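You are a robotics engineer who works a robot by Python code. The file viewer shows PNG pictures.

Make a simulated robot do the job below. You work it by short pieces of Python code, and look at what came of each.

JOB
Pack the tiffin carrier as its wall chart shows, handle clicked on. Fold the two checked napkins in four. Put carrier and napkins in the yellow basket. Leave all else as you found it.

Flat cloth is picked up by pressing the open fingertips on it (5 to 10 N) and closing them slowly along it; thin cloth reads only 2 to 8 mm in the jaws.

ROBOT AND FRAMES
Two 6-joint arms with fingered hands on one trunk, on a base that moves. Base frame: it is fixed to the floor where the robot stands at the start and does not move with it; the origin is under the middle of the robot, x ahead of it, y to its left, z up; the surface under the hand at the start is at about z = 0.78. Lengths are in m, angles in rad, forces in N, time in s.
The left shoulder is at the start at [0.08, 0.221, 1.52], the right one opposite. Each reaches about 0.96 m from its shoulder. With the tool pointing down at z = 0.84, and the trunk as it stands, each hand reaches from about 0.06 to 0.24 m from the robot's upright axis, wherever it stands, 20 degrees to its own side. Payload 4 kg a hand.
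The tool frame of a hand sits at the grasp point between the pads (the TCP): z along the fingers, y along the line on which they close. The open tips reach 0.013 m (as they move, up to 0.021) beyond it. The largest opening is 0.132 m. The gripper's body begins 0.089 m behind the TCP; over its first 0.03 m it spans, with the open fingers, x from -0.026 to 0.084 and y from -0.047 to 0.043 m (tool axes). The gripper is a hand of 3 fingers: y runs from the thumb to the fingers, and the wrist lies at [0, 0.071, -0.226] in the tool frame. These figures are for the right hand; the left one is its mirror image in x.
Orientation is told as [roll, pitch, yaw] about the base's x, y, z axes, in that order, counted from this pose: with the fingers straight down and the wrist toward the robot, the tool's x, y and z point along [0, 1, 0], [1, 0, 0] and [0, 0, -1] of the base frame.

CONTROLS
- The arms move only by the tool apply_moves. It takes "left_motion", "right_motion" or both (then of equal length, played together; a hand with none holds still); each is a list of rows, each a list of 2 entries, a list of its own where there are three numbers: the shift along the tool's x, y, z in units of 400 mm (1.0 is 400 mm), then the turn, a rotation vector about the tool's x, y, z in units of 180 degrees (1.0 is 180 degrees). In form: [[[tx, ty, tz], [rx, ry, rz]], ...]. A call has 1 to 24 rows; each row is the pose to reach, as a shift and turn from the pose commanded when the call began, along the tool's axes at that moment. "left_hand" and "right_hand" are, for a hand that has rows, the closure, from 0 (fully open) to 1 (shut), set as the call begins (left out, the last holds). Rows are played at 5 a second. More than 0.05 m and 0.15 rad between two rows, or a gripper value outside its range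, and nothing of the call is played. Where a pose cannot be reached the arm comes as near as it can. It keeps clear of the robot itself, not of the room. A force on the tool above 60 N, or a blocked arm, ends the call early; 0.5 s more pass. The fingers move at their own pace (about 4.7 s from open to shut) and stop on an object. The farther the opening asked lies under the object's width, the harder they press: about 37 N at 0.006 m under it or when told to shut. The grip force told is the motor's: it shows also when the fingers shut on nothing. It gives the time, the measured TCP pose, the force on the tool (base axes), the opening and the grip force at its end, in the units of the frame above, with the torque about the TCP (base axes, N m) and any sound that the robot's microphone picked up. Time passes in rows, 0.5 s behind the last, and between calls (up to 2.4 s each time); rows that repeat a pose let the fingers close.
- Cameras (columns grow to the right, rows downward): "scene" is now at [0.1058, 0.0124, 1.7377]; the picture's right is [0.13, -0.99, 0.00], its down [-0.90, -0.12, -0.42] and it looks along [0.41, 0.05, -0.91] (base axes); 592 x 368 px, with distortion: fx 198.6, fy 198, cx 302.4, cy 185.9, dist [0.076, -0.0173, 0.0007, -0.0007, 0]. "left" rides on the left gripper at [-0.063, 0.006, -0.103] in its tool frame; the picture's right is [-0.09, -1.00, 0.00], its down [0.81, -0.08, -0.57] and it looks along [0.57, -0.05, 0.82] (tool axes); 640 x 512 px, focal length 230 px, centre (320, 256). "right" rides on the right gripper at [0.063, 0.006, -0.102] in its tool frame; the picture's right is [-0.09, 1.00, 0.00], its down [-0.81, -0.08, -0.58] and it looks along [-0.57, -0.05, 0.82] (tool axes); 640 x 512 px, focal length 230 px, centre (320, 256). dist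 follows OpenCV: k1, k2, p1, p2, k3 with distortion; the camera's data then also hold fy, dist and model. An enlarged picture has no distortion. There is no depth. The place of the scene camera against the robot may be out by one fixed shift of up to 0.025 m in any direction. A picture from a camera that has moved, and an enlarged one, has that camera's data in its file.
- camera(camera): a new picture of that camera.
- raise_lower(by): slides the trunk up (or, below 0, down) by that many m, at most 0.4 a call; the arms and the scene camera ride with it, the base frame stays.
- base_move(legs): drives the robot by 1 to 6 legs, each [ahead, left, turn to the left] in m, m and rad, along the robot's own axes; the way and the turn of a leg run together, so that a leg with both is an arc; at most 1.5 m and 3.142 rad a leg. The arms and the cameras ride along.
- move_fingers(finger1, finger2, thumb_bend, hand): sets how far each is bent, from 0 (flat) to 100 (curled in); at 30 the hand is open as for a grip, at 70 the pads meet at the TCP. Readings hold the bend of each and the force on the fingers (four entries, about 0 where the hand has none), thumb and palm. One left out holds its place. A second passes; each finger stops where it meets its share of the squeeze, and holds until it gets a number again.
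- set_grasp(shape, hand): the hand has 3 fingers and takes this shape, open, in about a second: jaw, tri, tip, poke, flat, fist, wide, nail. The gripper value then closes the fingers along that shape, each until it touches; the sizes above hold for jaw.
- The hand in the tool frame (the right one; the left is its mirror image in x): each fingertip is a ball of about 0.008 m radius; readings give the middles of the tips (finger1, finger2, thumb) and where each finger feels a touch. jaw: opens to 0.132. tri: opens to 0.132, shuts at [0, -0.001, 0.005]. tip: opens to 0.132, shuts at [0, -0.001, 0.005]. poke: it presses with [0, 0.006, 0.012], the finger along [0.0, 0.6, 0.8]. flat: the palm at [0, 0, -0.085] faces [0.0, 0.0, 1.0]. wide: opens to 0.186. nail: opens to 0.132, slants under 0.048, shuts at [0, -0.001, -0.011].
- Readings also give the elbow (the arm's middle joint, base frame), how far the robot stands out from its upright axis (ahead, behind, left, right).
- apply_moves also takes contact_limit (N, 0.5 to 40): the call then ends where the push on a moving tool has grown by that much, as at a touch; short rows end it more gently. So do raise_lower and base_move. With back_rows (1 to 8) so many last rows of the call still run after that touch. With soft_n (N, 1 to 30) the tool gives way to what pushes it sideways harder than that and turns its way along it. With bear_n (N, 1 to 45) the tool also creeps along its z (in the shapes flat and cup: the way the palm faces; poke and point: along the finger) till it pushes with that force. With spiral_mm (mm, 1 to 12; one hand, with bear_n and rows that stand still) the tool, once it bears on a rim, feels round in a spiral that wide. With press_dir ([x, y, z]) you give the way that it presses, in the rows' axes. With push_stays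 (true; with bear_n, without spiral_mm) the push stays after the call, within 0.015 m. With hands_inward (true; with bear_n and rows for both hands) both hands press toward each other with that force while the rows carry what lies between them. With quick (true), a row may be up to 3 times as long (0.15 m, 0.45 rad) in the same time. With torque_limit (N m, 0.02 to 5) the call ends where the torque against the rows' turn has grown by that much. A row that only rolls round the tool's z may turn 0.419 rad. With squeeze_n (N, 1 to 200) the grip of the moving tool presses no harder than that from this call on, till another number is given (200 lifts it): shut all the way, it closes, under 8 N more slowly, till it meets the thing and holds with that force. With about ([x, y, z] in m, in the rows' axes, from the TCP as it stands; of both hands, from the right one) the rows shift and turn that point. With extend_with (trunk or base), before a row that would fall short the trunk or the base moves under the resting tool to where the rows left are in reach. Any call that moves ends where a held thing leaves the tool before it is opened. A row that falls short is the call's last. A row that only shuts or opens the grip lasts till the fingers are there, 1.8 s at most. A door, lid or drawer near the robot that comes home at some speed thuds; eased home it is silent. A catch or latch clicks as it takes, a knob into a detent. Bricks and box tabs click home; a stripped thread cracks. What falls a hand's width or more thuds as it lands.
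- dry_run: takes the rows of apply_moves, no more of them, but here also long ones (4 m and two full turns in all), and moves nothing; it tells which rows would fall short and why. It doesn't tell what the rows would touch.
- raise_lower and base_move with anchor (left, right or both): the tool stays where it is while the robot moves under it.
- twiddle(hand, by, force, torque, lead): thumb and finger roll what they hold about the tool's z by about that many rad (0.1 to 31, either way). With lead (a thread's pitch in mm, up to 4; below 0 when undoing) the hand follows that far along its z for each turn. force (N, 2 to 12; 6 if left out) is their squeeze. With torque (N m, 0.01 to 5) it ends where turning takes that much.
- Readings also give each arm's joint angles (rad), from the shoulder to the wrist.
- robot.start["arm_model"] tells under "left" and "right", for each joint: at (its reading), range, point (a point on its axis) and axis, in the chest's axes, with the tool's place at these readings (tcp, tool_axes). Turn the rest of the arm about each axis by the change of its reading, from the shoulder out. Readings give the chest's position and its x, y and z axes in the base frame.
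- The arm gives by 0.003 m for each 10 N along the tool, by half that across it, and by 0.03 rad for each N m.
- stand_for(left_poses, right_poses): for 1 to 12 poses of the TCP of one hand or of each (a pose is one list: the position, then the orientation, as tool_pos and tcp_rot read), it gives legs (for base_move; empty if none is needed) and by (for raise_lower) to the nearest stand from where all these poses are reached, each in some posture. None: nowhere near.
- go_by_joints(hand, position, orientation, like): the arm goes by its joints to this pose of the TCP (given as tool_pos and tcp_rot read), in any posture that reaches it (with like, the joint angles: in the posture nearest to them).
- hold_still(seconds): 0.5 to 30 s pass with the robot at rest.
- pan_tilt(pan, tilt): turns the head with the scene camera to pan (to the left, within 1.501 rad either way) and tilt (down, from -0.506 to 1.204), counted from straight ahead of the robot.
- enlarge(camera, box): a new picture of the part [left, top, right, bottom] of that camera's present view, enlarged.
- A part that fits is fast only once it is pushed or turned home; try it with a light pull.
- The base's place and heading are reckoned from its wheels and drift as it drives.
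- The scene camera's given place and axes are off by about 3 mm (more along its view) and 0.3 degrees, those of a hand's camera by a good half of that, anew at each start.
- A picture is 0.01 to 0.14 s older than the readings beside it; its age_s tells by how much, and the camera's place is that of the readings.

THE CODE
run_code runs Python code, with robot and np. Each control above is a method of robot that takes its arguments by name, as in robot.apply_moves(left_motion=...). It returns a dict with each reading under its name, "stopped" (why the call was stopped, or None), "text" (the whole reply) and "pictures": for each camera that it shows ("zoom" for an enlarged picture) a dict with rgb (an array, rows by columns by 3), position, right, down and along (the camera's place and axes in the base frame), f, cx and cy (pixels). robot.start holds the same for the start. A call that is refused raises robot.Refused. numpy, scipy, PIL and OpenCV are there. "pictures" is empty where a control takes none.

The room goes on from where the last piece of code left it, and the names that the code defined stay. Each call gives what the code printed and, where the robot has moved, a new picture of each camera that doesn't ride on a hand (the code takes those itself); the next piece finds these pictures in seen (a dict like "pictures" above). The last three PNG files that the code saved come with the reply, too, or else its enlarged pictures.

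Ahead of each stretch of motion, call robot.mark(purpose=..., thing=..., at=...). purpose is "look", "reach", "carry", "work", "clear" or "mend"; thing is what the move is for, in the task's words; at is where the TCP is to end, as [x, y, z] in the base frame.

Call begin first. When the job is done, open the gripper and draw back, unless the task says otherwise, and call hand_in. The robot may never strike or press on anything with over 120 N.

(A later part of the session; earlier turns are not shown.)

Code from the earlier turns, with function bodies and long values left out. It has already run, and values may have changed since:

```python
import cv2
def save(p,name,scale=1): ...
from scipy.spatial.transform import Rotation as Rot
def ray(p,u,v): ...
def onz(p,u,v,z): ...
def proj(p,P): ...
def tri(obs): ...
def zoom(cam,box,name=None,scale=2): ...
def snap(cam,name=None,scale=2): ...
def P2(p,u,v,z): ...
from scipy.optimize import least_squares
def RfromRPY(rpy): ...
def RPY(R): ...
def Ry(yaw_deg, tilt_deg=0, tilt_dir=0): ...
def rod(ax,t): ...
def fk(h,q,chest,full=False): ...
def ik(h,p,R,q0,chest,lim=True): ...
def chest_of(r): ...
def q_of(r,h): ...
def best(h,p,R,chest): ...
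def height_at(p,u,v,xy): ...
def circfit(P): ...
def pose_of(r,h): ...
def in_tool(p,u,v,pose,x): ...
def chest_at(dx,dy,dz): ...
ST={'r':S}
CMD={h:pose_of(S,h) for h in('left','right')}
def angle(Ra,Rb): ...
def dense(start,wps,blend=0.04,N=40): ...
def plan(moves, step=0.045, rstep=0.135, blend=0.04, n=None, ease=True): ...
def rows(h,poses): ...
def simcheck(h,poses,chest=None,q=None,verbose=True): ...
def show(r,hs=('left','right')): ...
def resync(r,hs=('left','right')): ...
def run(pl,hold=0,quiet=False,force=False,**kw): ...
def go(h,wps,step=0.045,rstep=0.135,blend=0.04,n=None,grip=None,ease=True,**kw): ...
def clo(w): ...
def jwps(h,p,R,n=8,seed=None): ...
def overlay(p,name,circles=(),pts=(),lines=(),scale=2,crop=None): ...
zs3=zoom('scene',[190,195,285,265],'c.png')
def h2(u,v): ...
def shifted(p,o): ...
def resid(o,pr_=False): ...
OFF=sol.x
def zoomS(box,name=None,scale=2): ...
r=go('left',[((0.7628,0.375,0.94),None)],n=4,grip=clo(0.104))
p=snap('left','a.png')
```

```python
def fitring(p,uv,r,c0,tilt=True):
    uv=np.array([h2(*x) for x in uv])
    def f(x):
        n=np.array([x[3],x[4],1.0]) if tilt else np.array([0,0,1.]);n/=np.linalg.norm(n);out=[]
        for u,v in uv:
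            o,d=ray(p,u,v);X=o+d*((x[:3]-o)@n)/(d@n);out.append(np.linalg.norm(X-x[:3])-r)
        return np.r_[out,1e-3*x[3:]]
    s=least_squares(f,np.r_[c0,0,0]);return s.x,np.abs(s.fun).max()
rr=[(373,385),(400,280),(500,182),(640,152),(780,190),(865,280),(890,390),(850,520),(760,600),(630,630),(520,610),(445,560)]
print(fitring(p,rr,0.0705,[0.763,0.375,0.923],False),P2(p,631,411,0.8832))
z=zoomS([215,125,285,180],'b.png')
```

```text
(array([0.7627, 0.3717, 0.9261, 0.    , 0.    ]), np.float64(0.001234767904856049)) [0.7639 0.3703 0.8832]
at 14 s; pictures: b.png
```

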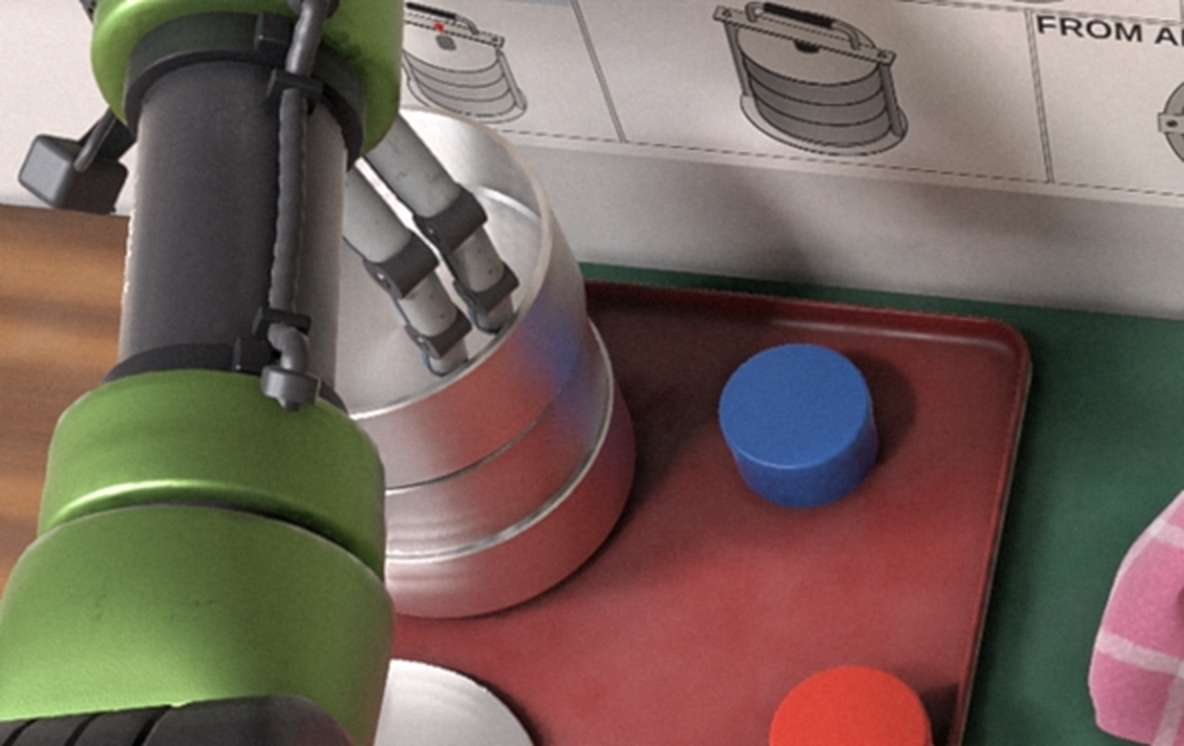

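```python
robot.mark(purpose='mend',thing='first tin',at=[0.7622,0.3735,0.9035])
p0=CMD['left'][0]
r=run({'left':[(p0,Ry(-120))]*4+[(p0*(1-t)+t*np.array([0.7620,0.3735,0.9050]),Ry(-120)) for t in (0.2,0.45,0.7,0.88,1.0)]},left_hand=clo(0.074))
print(r['left_fingertips'],r.get('left_touch'))
p=snap('left','a.png')
```

```text
left pos [0.7619 0.3735 0.9058] rot [   0.3   -0.1 -119.8] F [1.1, 0.2, 2.6] T [-0.11, 0.08, 0.03] open 0.0744 grip 0.1 ff [0.8, 2.1, 0.0, 0.0, 0.0, 0.0] err [-0.0001  0.      0.0008] 0.006
t 16.1 stopped None ["left joints allow a turn about the tool's z of: [0.524, -0.873]"] chest z 1.5197
[[-0.0129, 0.0446, 0.0051], [0.0119, 0.0446, 0.0055], [-0.0007, -0.046, 0.0042]] [[-0.0122, 0.065, -0.0276], [0.0167, 0.0458, 0.0141], None]
at 16 s; pictures: scene, a.png
```

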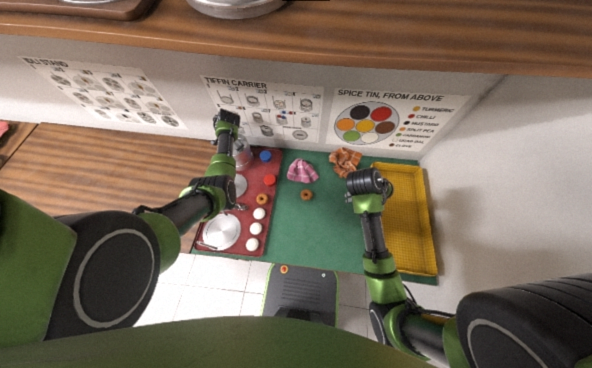

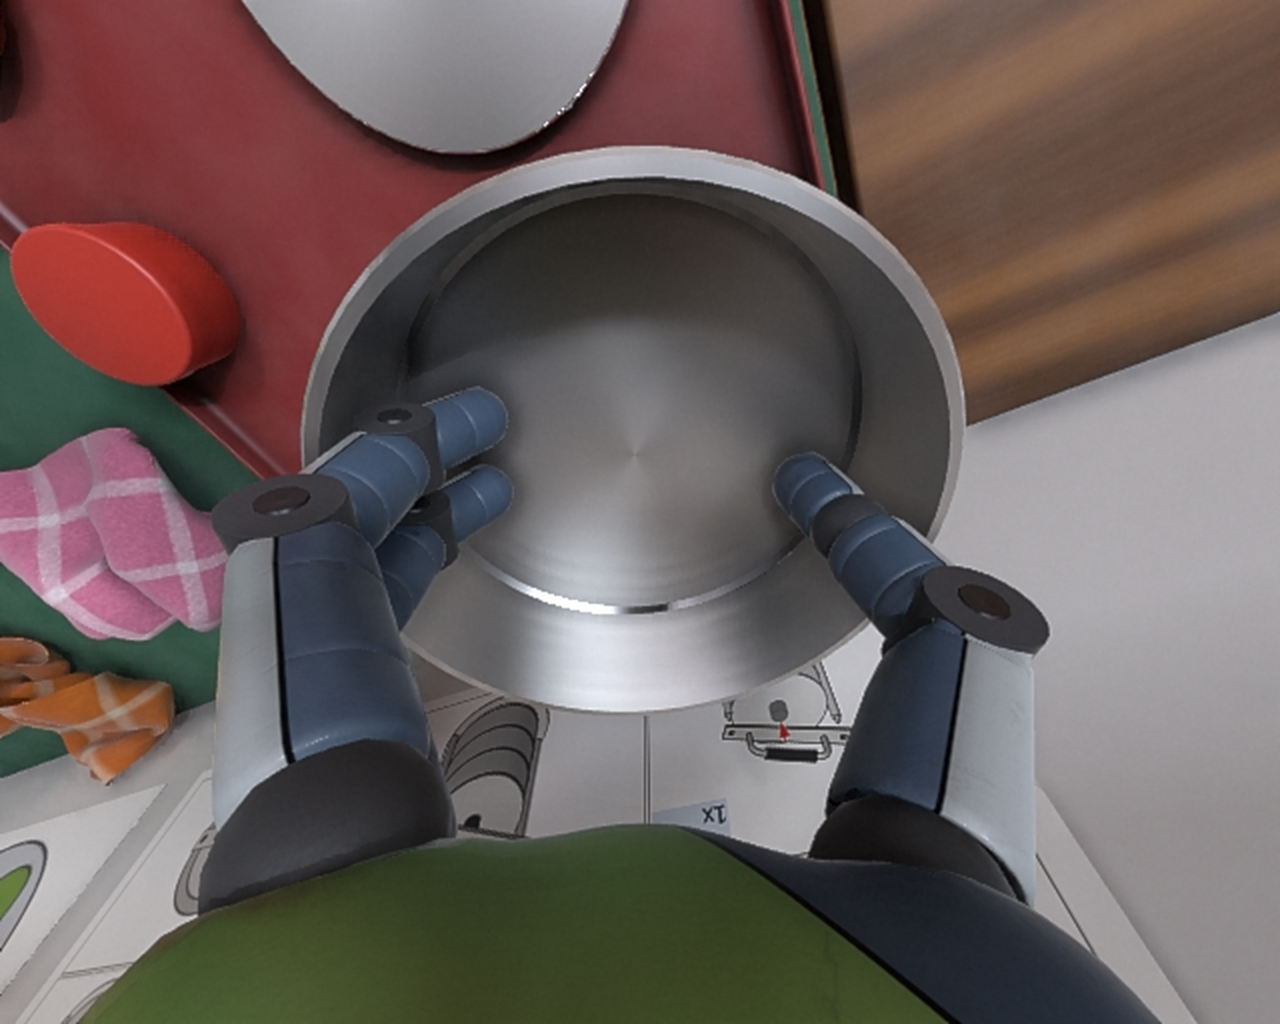

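```python
def edgepts(p,uv,half=6):
    # refine guessed outline points (2x coords) to the strongest edge along the outward direction
    g=cv2.GaussianBlur(p['rgb'].astype(np.float32),(0,0),0.7);uv=np.array([h2(*x) for x in uv]);c=uv.mean(0);out=[]
    for q in uv:
        n=(q-c)/np.linalg.norm(q-c);s=np.arange(-half,half+.01,0.25)/2
        xs=(q[0]+s*n[0]).astype(np.float32)[None];ys=(q[1]+s*n[1]).astype(np.float32)[None]
        v=cv2.remap(g,xs,ys,cv2.INTER_LINEAR)[0];gr=np.linalg.norm(np.gradient(v,axis=0),axis=1)
        out.append((q+s[gr.argmax()]*n+0.25)*2)
    return out
rr=[(301,430),(325,330),(400,230),(500,171),(640,146),(760,166),(860,220),(940,320),(966,420),(950,510),(860,632),(780,684),(640,714),(500,692),(430,655)]
x,e=fitring(p,edgepts(p,rr,4),0.0705,[0.763,0.375,0.923]);print(x,e)
print(P2(p,635,455,0.886))
z=zoomS([215,125,285,180],'b.png')
zr=zoom('right',[540,220,640,360],'c.png')
```

```text
[0.7636 0.373  0.9256 0.018  0.0548] 0.0008489155850111979
[0.7624 0.371  0.886 ]
at 16 s; pictures: b.png, c.png
```

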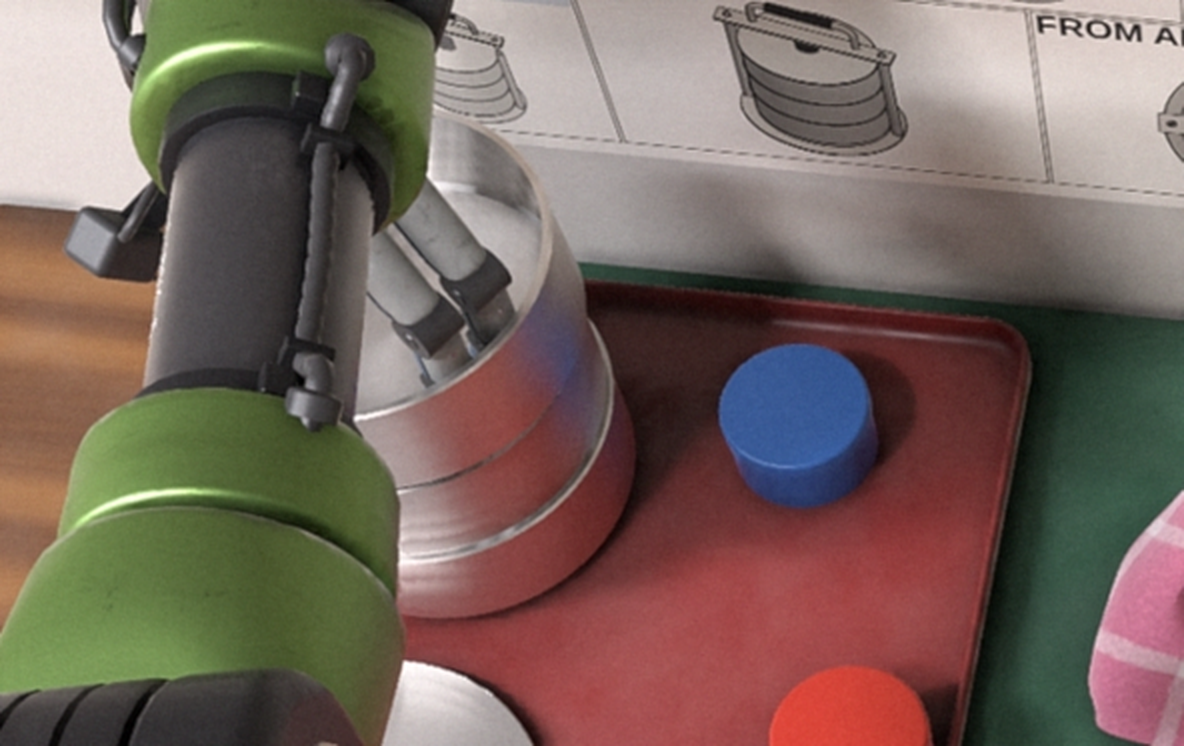

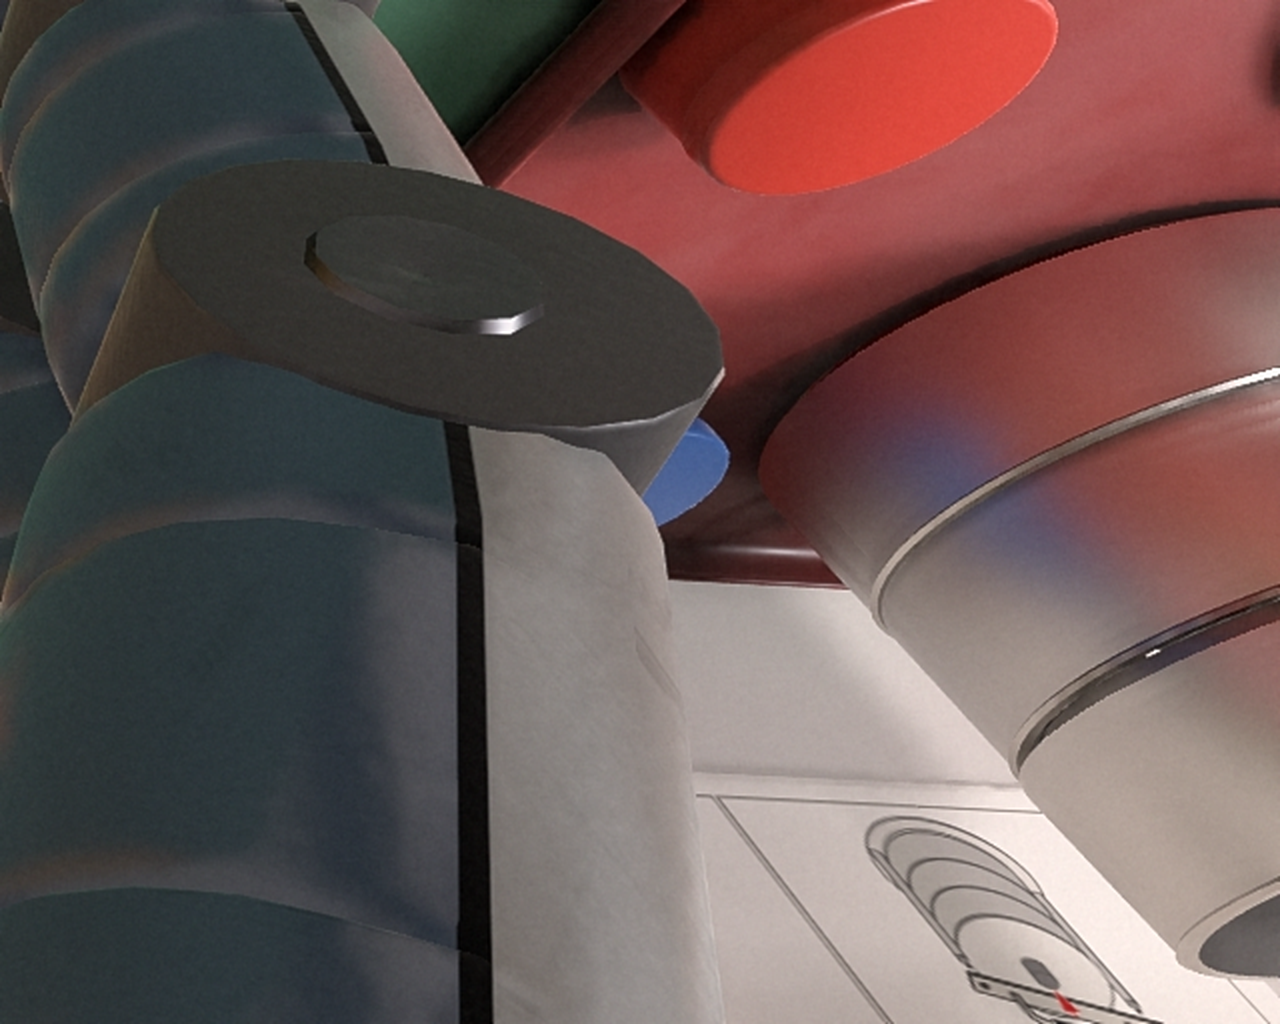

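```python
r=go('left',[((0.7640,0.3785,0.9035),None),((0.7630,0.3760,0.9012),None)],n=5,grip=clo(0.080),blend=0)
print(r['left_fingertips'],r.get('left_touch'))
p=snap('left','a.png')
zr=zoom('right',[540,220,640,360],'c.png',1)
```

```text
left pos [0.7632 0.3756 0.905 ] rot [   0.3   -0.1 -119.8] F [-2.0, -1.9, 10.5] T [-0.14, 0.05, 0.01] open 0.0788 grip 0.1 ff [3.7, 5.0, 0.1, 0.0, 5.0, 0.1] err [ 0.0002 -0.0004  0.0038] 0.006
t 17.7 stopped None ["left joints allow a turn about the tool's z of: [0.524, -0.698]"] chest z 1.5197
[[-0.0122, 0.0481, 0.0046], [0.012, 0.0476, 0.0055], [0.0, -0.0488, 0.0038]] [[-0.0077, 0.05, 0.0148], [0.0152, 0.0505, 0.0146], [0.0003, -0.0643, -0.0213]]
at 18 s; pictures: scene, a.png, c.png
```

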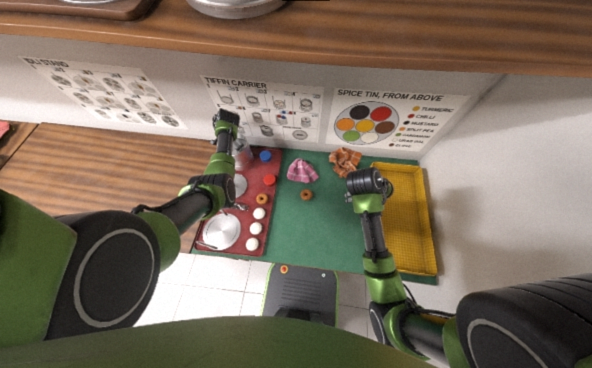

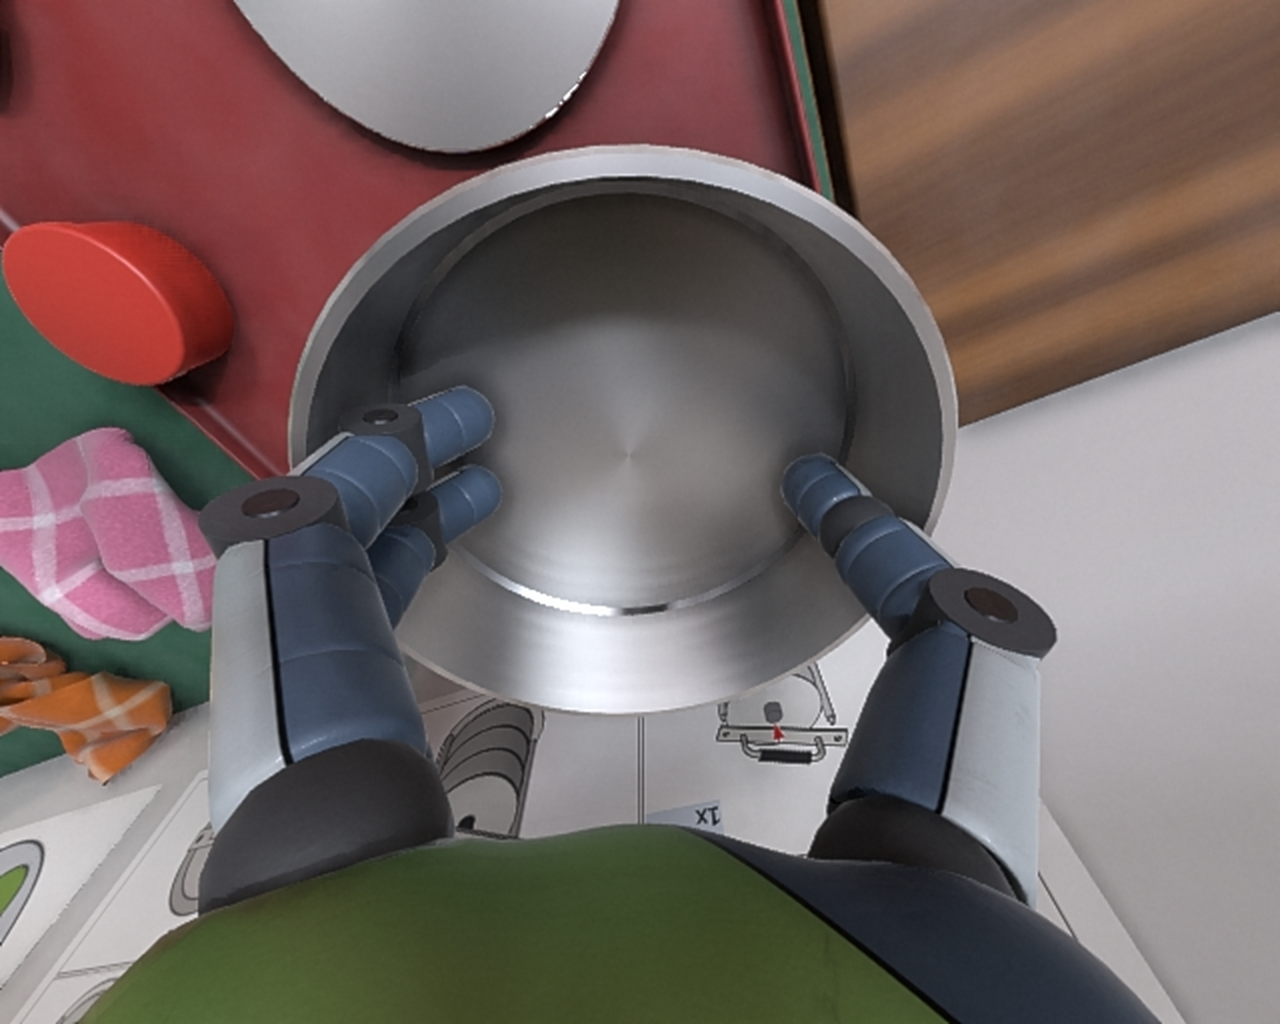

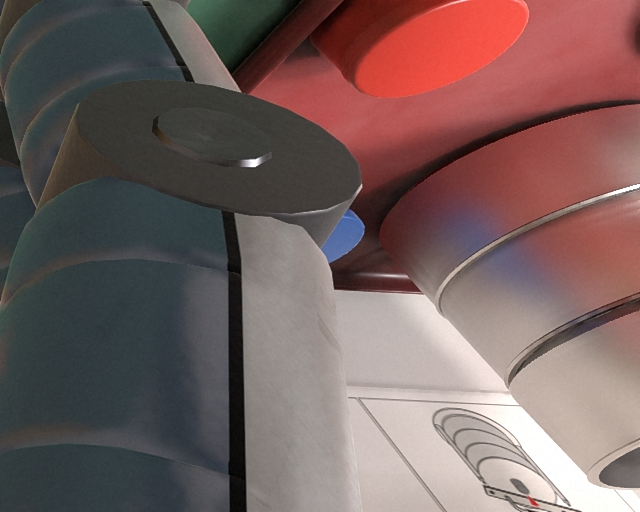

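```python
n_=np.array([0.018,0.055,1]);n_/=np.linalg.norm(n_)
Rt=Rot.from_rotvec(np.cross([0,0,1],n_)).as_matrix()@Ry(-120)
r=go('left',[((0.7628,0.3720,0.9040),Rt)],n=2)
print(r.get('left_touch'))
r=go('left',[(CMD['left'][0],None)],n=5,grip=clo(0.100))
print(r['left_fingertips'],r.get('left_touch'))
robot.mark(purpose='carry',thing='first tin',at=[0.370,0.358,0.81])
r=go('left',[((0.7628,0.373,0.925),Ry(-120))],step=0.008)
print(r['left_fingertips'],r.get('left_touch'))
p=snap('left','a.png')
```

```text
left pos [0.7628 0.3728 0.9043] rot [   0.7   -2.9 -119.8] F [0.0, 0.9, 1.9] T [0.07, -0.02, 0.05] open 0.0798 grip 0.0 ff [1.5, 3.8, 0.0, 0.0, 4.4, 0.0] err [0.     0.0008 0.0003] 0.007
t 18.7 stopped None ["left joints allow a turn about the tool's z of: [0.524, -0.698]"] chest z 1.5196
[[-0.0117, 0.0658, -0.0269], [0.0149, 0.066, -0.0271], [0.0001, -0.0655, -0.0268]]
left pos [0.7631 0.3722 0.9047] rot [   0.8   -2.9 -119.9] F [0.0, 0.7, 1.9] T [0.01, -0.12, 0.0] open 0.0928 grip 0.1 ff [28.3, 27.2, 0.1, 0.0, 52.3, 0.0] err [0.0003 0.0002 0.0007] 0.006
t 21.0 stopped None ["left joints allow a turn about the tool's z of: [0.524, -0.698]"] chest z 1.5196
[[-0.0119, 0.0524, 0.0066], [0.0114, 0.0529, 0.0067], [0.0007, -0.0496, 0.0056]] [[-0.0121, 0.0669, -0.0227], [0.0143, 0.0674, -0.0238], [0.0004, -0.0645, -0.0248]]
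left pos [0.7624 0.3728 0.9244] rot [  -0.2   -0.1 -119.9] F [0.0, 0.4, -0.6] T [-0.06, 0.01, -0.02] open 0.0978 grip 0.1 ff [32.4, 32.0, 0.0, 0.0, 59.9, 0.0] err [-0.0004 -0.0002 -0.0006] 0.004
t 22.7 stopped None ["left joints allow a turn about the tool's z of: [0.524, -1.047]"] chest z 1.5196
[[-0.012, 0.0558, 0.0063], [0.0116, 0.0574, 0.0067], [0.0002, -0.0482, 0.0075]] [[-0.0131, 0.0696, -0.0221], [0.0128, 0.0693, -0.0238], [-0.0003, -0.0618, -0.0224]]
at 23 s; pictures: scene, a.png
```

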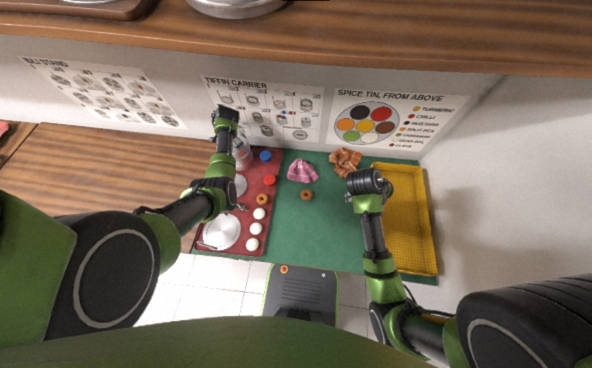

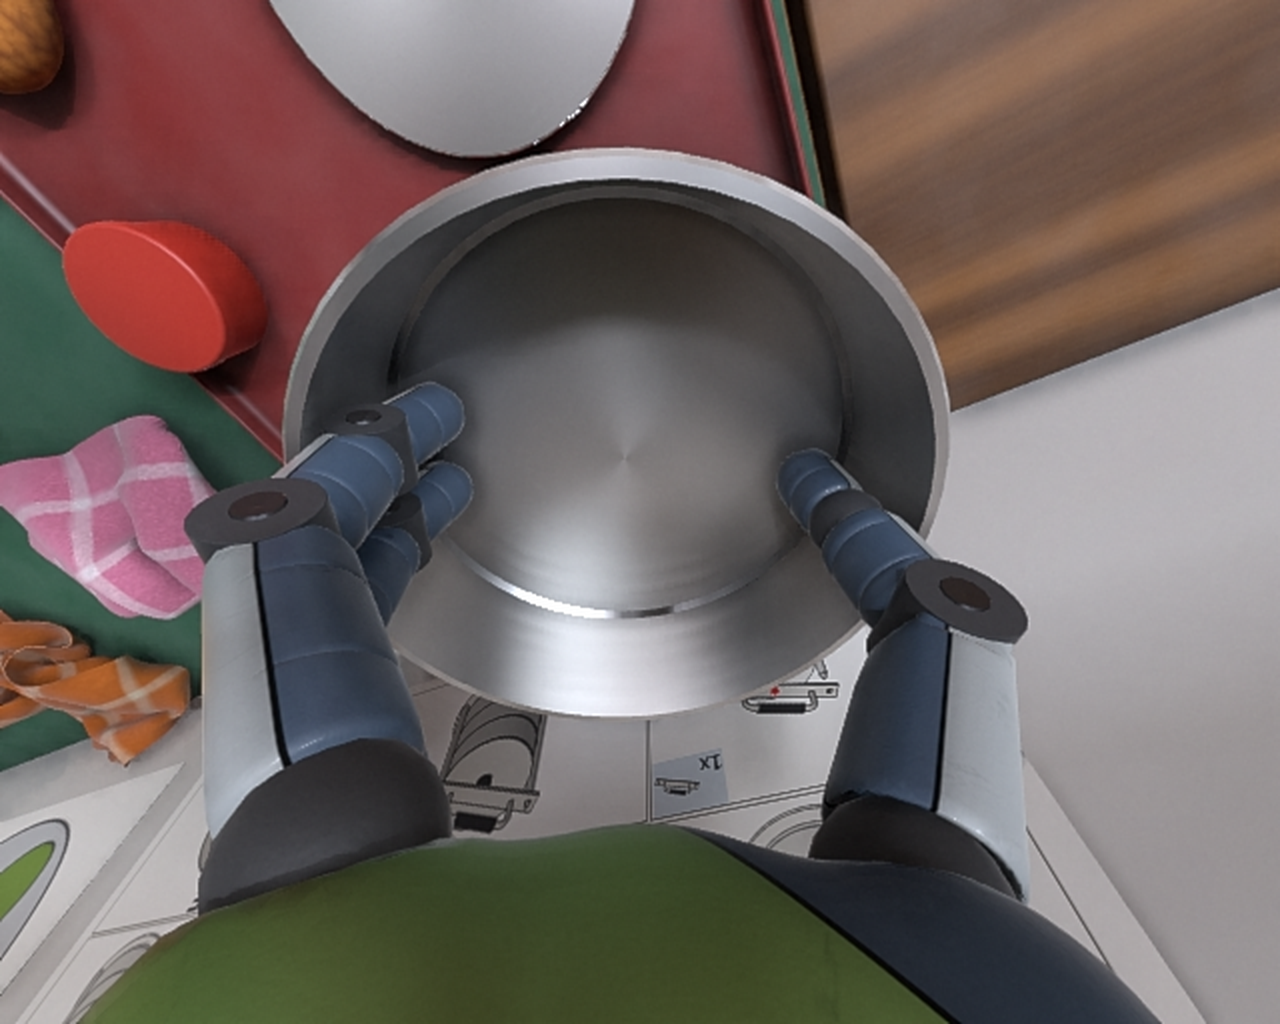

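```python
CAM={}
for h,pp in (('left',p),('right',snap('right'))):
    P_,R_=pose_of(ST['r'],h)
    CAM[h]={'position':R_.T@(pp['position']-P_),'right':R_.T@pp['right'],'down':R_.T@pp['down'],'along':R_.T@pp['along'],'f':pp['f'],'cx':pp['cx'],'cy':pp['cy']}
def vcam(h,P_,R_):
    c=dict(CAM[h]);c['position']=np.array(P_)+R_@c['position']
    for k in('right','down','along'):c[k]=R_@c[k]
    return c
print('post top', height_at(shifted(zs3,OFF),172,490,(0.2937,0.3546)))
F=np.array([[0.370,0.358,0.789],[0.449,0.360,0.965],[0.2937,0.355,0.965],[0.449,0.360,0.79],[0.2937,0.355,0.79]])
for P_,yaw in [((0.45,0.36,1.02),-120),((0.50,0.36,1.02),-120),((0.50,0.40,1.02),-120),((0.47,0.43,1.02),-120),((0.50,0.36,1.02),-150),((0.53,0.38,1.02),-150),((0.45,0.46,1.02),-110)]:
    print(P_,yaw,(proj(vcam('left',P_,Ry(yaw)),F)*2).round(0).tolist(),best('left',P_,Ry(yaw),chest_of(ST['r']))[0] if best('left',P_,Ry(yaw),chest_of(ST['r'])) else None)
```

```text
post top [0.2925 0.3548 0.9738]
(0.45, 0.36, 1.02) -120 [[581.0, 171.0], [640.0, 402.0], [266.0, -318.0], [640.0, 303.0], [501.0, 0.0]] 0.30578356162923015
(0.5, 0.36, 1.02) -120 [[535.0, 64.0], [571.0, 258.0], [-62.0, -977.0], [607.0, 223.0], [436.0, -151.0]] 0.41232854508198624
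(0.5, 0.4, 1.02) -120 [[472.0, 106.0], [463.0, 317.0], [-208.0, -677.0], [550.0, 254.0], [366.0, -91.0]] 0.3462815977970859
(0.47, 0.43, 1.02) -120 [[462.0, 194.0], [447.0, 430.0], [-71.0, -216.0], [535.0, 320.0], [364.0, 31.0]] 0.22790229179473753
(0.5, 0.36, 1.02) -150 [[457.0, 167.0], [513.0, 317.0], [-152.0, -106.0], [576.0, 254.0], [317.0, 68.0]] None
(0.53, 0.38, 1.02) -150 [[394.0, 165.0], [400.0, 314.0], [-325.0, -114.0], [518.0, 252.0], [247.0, 65.0]] None
(0.45, 0.46, 1.02) -110 [[446.0, 212.0], [392.0, 464.0], [-49.0, -179.0], [502.0, 342.0], [368.0, 43.0]] 0.31444402971665797
at 23 s; pictures: none, as the robot has not moved
```

```python
r=go('left',[((0.75,0.375,0.99),None),((0.62,0.39,1.025),None),((0.50,0.395,1.025),None)],step=0.04,blend=0.06)
print(r['left_fingertips'],r.get('left_touch'))
p=snap('left','a.png');z=zoom('left',[130,0,370,150],'b.png')
zS=zoomS([190,195,285,265],'c.png')
```

```text
left pos [0.5002 0.3949 1.0249] rot [  -0.1   -0.1 -119.9] F [0.6, 0.9, -0.6] T [-0.12, 0.11, -0.01] open 0.0991 grip 0.1 ff [30.8, 36.7, 0.0, 0.0, 59.3, 0.1] err [ 0.0002 -0.0001 -0.0001] 0.003
t 25.2 stopped None ["left joints allow a turn about the tool's z of: [0.175, -1.047]"] chest z 1.5196
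[[-0.0117, 0.0573, 0.0067], [0.0124, 0.0575, 0.0058], [0.0001, -0.0464, 0.0076]] [[-0.0139, 0.0695, -0.0194], [0.0134, 0.0705, -0.0204], [-0.0004, -0.0621, -0.0231]]
at 25 s; pictures: scene, a.png, b.png, c.png
```

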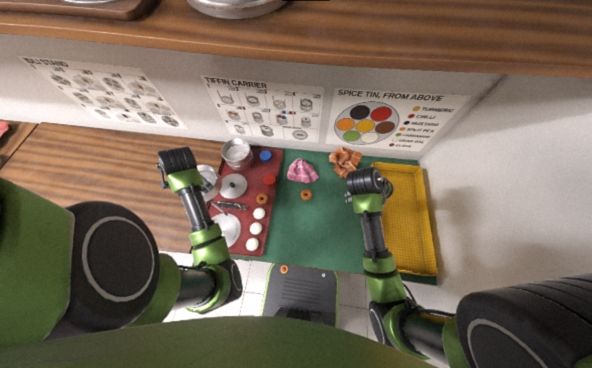

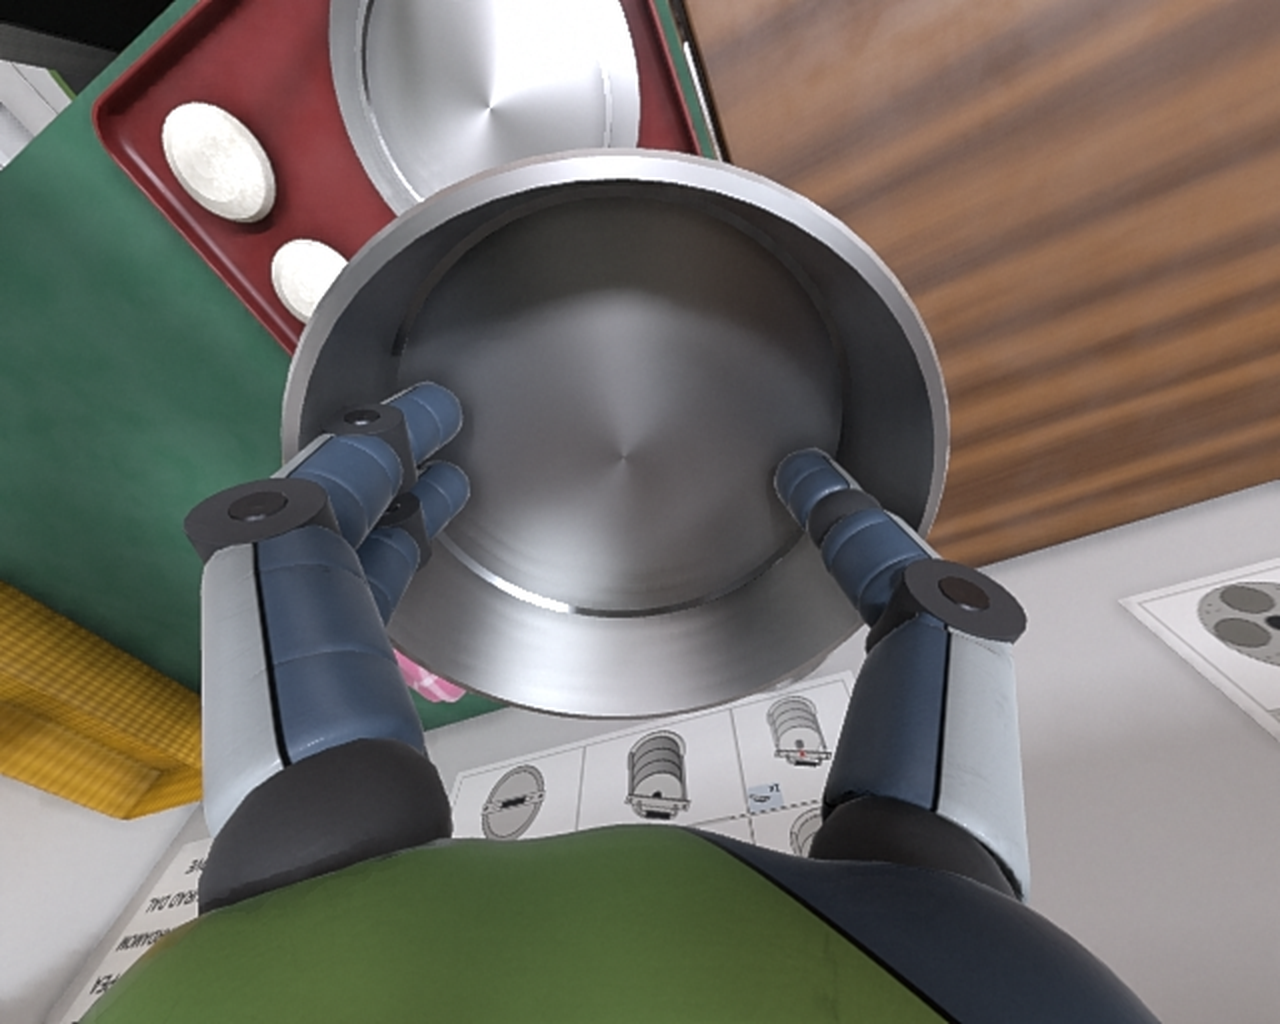

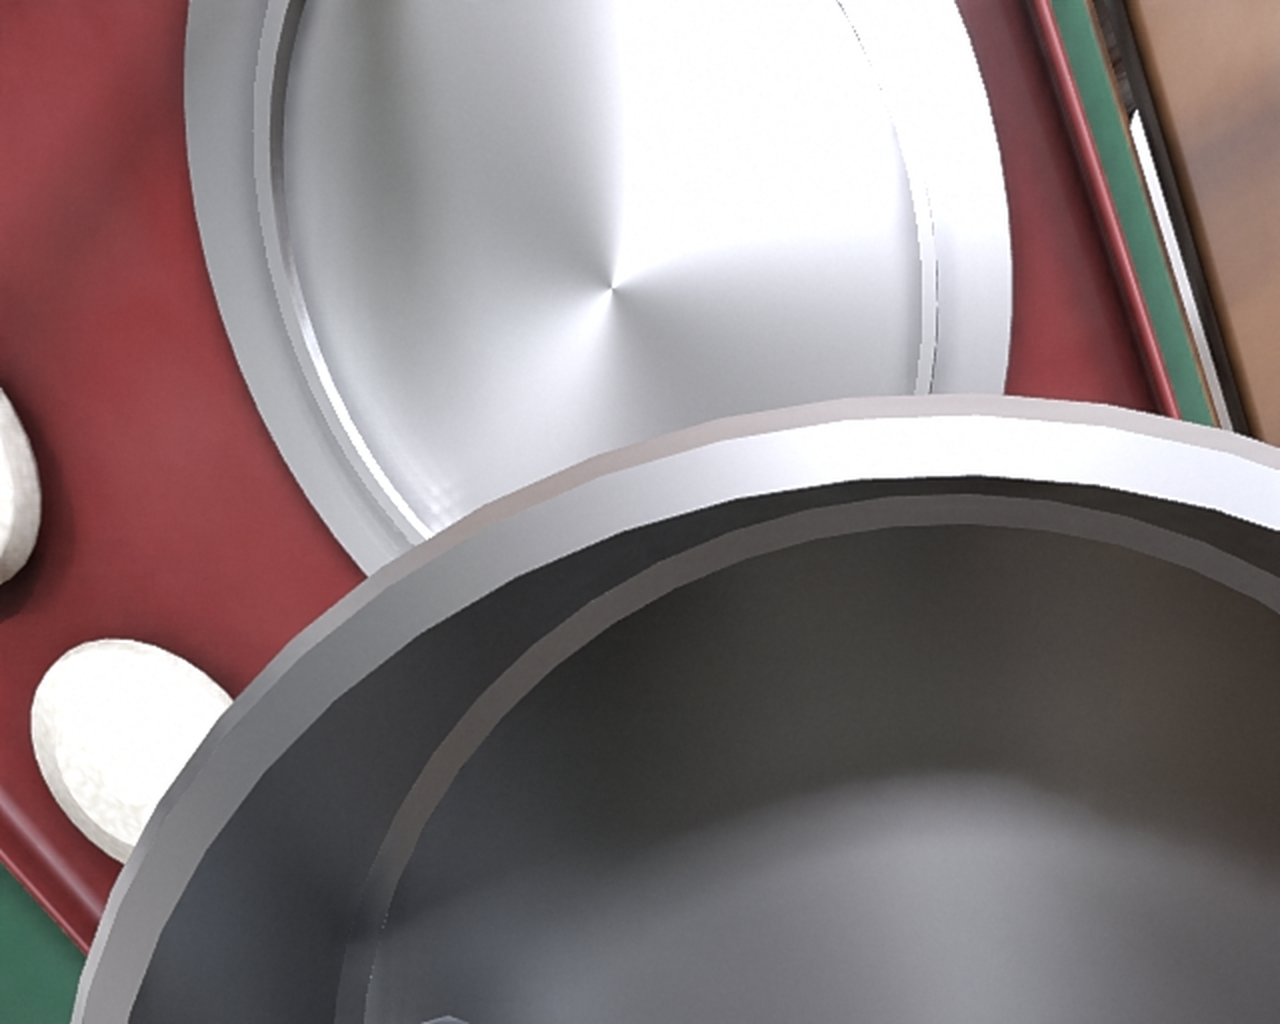

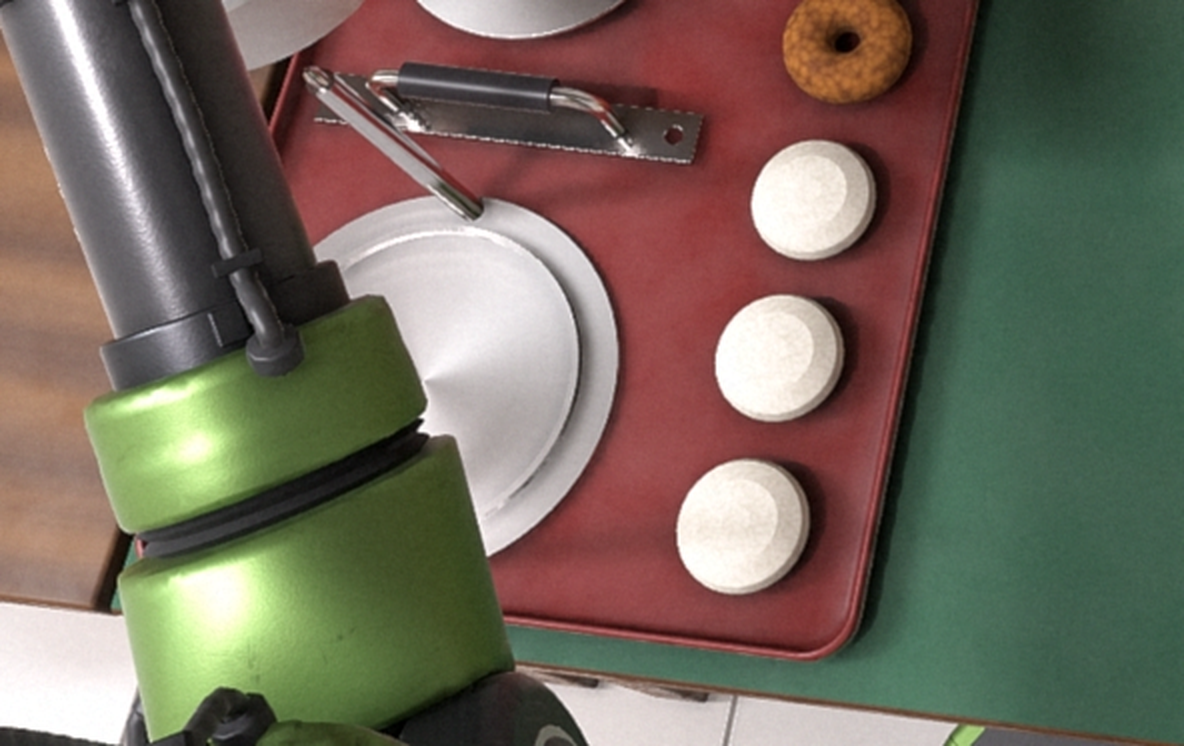

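```python
print(P2(z,612,289,0.789),tri([(z,*h2(612,289)),(shifted(zs3,OFF),*h2(424,381))]))
print('plate',circfit([P2(z,u,v,0.789) for u,v in [(185,20),(186,130),(210,300),(270,440),(365,575),(960,5),(1000,130),(1012,270),(1005,385)]]))
print('ring',circfit([P2(z,u,v,0.793) for u,v in [(266,5),(254,110),(275,270),(330,420),(410,540),(842,5),(905,130),(938,260),(931,385)]]))
rr=[(281,420),(305,330),(380,235),(480,175),(630,149),(750,168),(850,222),(925,320),(950,430),(937,515),(850,636),(770,687),(630,717),(500,700),(420,660)]
x,e=fitring(p,edgepts(p,rr,4),0.0705,[0.5,0.395,1.047]);print(x,e,x[:3]-pose_of(ST['r'],'left')[0])
print('floor',P2(p,624,459,x[2]-0.0405)-pose_of(ST['r'],'left')[0])
print('idli3',P2(p,217,160,0.797))
```

```text
[0.3732 0.3596 0.789 ] (array([0.3717, 0.3593, 0.7851]), [0.0008, 0.0008])
plate (array([0.3729, 0.3597]), np.float64(0.0839327802110503), np.float64(0.0007781097479066246))
ring (array([0.3735, 0.3589]), np.float64(0.0678302782497525), np.float64(0.0018357482912402384))
[0.5006 0.3901 1.0454 0.006  0.022 ] 0.0017899257630266396 [ 0.0004 -0.0048  0.0205]
floor [ 0.0004 -0.006  -0.02  ]
idli3 [0.3286 0.206  0.797 ]
at 25 s; pictures: none, as the robot has not moved
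```

```python
FC=np.array([0.3728,0.3595])
robot.mark(purpose='carry',thing='first tin',at=[0.3724,0.365,0.814])
r=go('left',[((0.3724,0.365,1.025),None),((0.3724,0.365,1.012),None)],step=0.04,blend=0.012)
r=go('left',[((0.3724,0.365,0.945),None)],step=0.02,contact_limit=5)
p=snap('left','a.png')
```

```text
left pos [0.398  0.3709 1.024 ] rot [   0.    0. -120.] F [0.3, 0.5, 0.0] T [-0.09, 0.08, 0.01] open 0.0991 grip 0.0 ff [30.7, 36.7, 0.0, 0.0, 59.2, 0.0] err [0.0256 0.0059 0.012 ] 0.000
t 26.5 stopped None ["left hand out of reach, approached as far as the arm can: row 4 (row 4: the arm would meet the robot's body; short by 0.022 m and 0.0 rad)", "left joints allow a turn about the tool's z of: [0.0, -1.222]"] chest z 1.5196
left pos [0.3979 0.3711 1.0234] rot [   0.     0.1 -120. ] F [0.2, 0.2, -0.5] T [-0.04, 0.06, 0.01] open 0.0991 grip 0.2 ff [30.7, 36.6, 0.0, 0.0, 59.3, 0.0] err [0.0255 0.0061 0.0784] 0.002
t 27.1 stopped None ["left hand out of reach, approached as far as the arm can: row 1 (row 1: the arm would meet the robot's body; short by 0.009 m and 0.0 rad)", "left joints allow a turn about the tool's z of: [0.0, -1.222]"] chest z 1.5196
at 27 s; pictures: scene, a.png
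```

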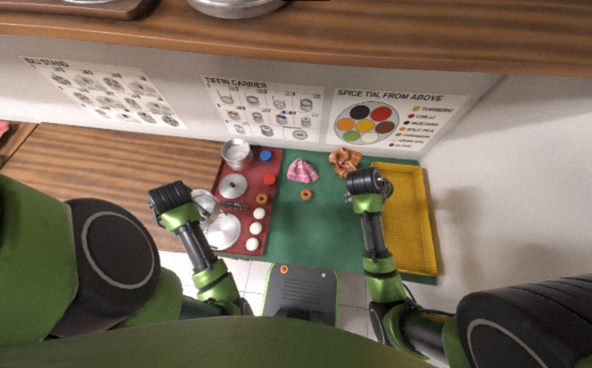

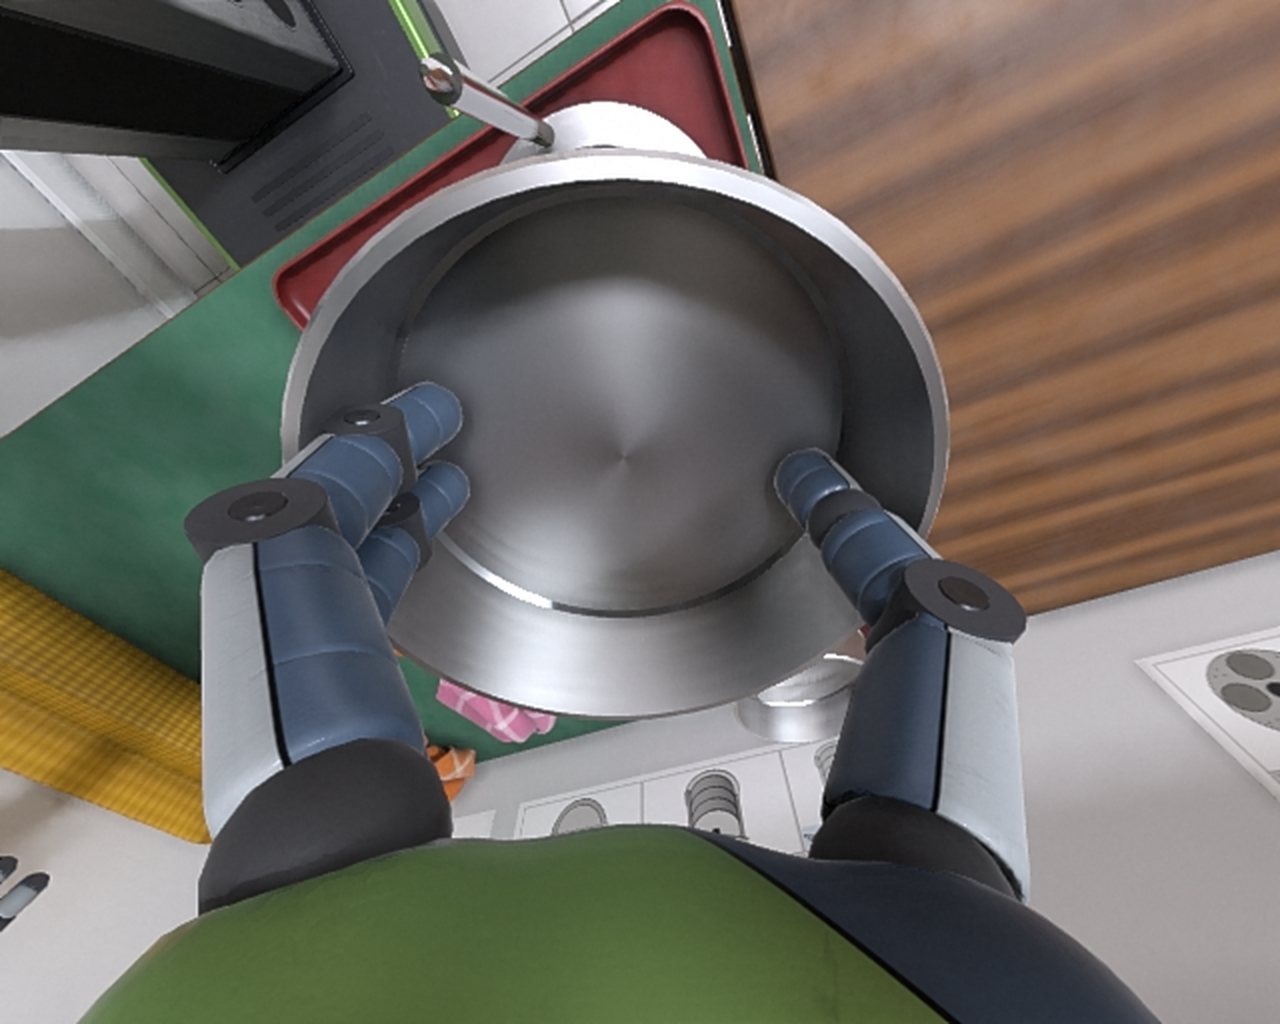

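```python
resync(ST['r'],['left'])
def dry(pl,verbose=True):
    n=len(next(iter(pl.values())))
    idx=np.unique(np.linspace(0,n-1,min(n,24)).round().astype(int))
    t=robot.dry_run(**{h+'_motion':rows(h,[v[i] for i in idx]) for h,v in pl.items()})['text']
    ok='every row is in reach' in t
    if verbose and not ok: print([l for l in t.split('\n') if 'fingertips at' not in l])
    return ok
def run(pl,hold=0,quiet=False,force=False,**kw):
    pl={h:list(v)+[v[-1]]*hold for h,v in pl.items()}
    if not force and not dry(pl): 
        for h,v in pl.items(): simcheck(h,v)
        raise RuntimeError('unreachable')
    n=len(next(iter(pl.values())));k=int(np.ceil(n/24));cuts=[round(i*n/k) for i in range(k+1)]
    for a,b in zip(cuts[:-1],cuts[1:]):
        r=robot.apply_moves(**{h+'_motion':rows(h,v[a:b]) for h,v in pl.items()},**kw);ST['r']=r
        for h,v in pl.items(): CMD[h]=v[b-1]
        short='out of reach' in r['text']
        if r['stopped'] or short or 'bear_n' in kw or 'soft_n' in kw:
            if not quiet or r['stopped'] or short: show(r,pl.keys())
            resync(r,pl.keys())
            if short: raise RuntimeError('fell short')
            if r['stopped'] or b==n: return r
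    if not quiet: show(r,pl.keys())
    return r
print('postB',height_at(p,436,72,(0.2945,0.357)),P2(p,545,137,0.788),tri([(p,*h2(433,70)),(shifted(zs3,OFF),*h2(172,490))]))
tin_t=Ry(-120).T@np.array([0.0004,-0.0055,0])
for yaw in (-55,-60,-65,-75):
    c=np.r_[FC,0]-Ry(yaw)@tin_t
    pl=plan({'left':[((0.39,0.368,1.02),Ry(yaw)),(c+[0,0,1.012],None),(c+[0,0,0.812],None)]},blend=0.005)
    print(yaw,c,dry(pl));simcheck('left',pl['left'])
```

```text
postB [0.2936 0.358  0.9569] [0.2949 0.3578 0.788 ] (array([0.2942, 0.3596, 0.964 ]), [0.0008, 0.0008])
-55 [0.3676 0.3615 0.    ] True
left rows 15 err 0.0000 margin 0.08 jump 0.15 q [ 0.51 -0.29  1.64 -0.7  -1.46 -1.35] worst [0.39 0.37 1.02] [ 0.49 -0.24  2.21 -0.75 -1.93 -1.77]
-60 [0.3678 0.3619 0.    ] True
left rows 14 err 0.0000 margin 0.14 jump 0.15 q [ 0.51 -0.3   1.65 -0.71 -1.41 -1.42] worst [0.39 0.37 1.02] [ 0.49 -0.27  2.23 -0.74 -1.86 -1.84]
-65 [0.3681 0.3623 0.    ] True
left rows 14 err 0.0000 margin 0.18 jump 0.14 q [ 0.52 -0.32  1.66 -0.72 -1.35 -1.48] worst [0.39 0.37 1.02] [ 0.49 -0.28  2.24 -0.73 -1.83 -1.88]
-75 [0.3686 0.3631 0.    ] True
left rows 12 err 0.0000 margin 0.23 jump 0.15 q [ 0.53 -0.35  1.68 -0.72 -1.22 -1.62] worst [0.4  0.37 1.02] [ 0.62 -0.4   2.34 -0.33 -1.32 -2.65]
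at 27 s; pictures: scene
```

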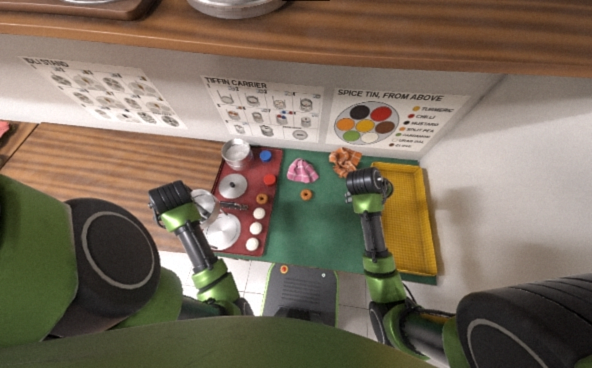

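```python
c=np.r_[FC,0]-Ry(-55)@tin_t
robot.mark(purpose='carry',thing='first tin',at=(c+[0,0,0.814]).tolist())
r=go('left',[((0.385,0.366,1.018),Ry(-70)),(c+[0,0,1.003],Ry(-55))],blend=0.005)
r=go('left',[(c+[0,0,0.94],None)],step=0.02,contact_limit=5)
p=snap('left','a.png')
```

```text
left pos [0.3672 0.3613 1.0025] rot [  0.1   0.  -54.9] F [0.4, -0.2, -0.1] T [0.01, 0.08, 0.0] open 0.0991 grip 0.1 ff [31.2, 36.6, 0.0, 0.0, 59.1, 0.0] err [-0.0004 -0.0002 -0.0005] 0.003
t 29.5 stopped None ["left joints allow a turn about the tool's z of: [0.349, -0.175]"] chest z 1.5196
left pos [0.3675 0.3613 0.9399] rot [  0.    0.  -54.9] F [-0.2, -0.1, 0.2] T [-0.02, -0.04, 0.02] open 0.0991 grip 0.0 ff [31.2, 36.8, 0.1, 0.0, 59.2, 0.1] err [-0.0001 -0.0002 -0.0001] 0.002
t 32.5 stopped None ["left joints allow a turn about the tool's z of: [0.175, -0.349]"] chest z 1.5196
at 33 s; pictures: scene, a.png
```

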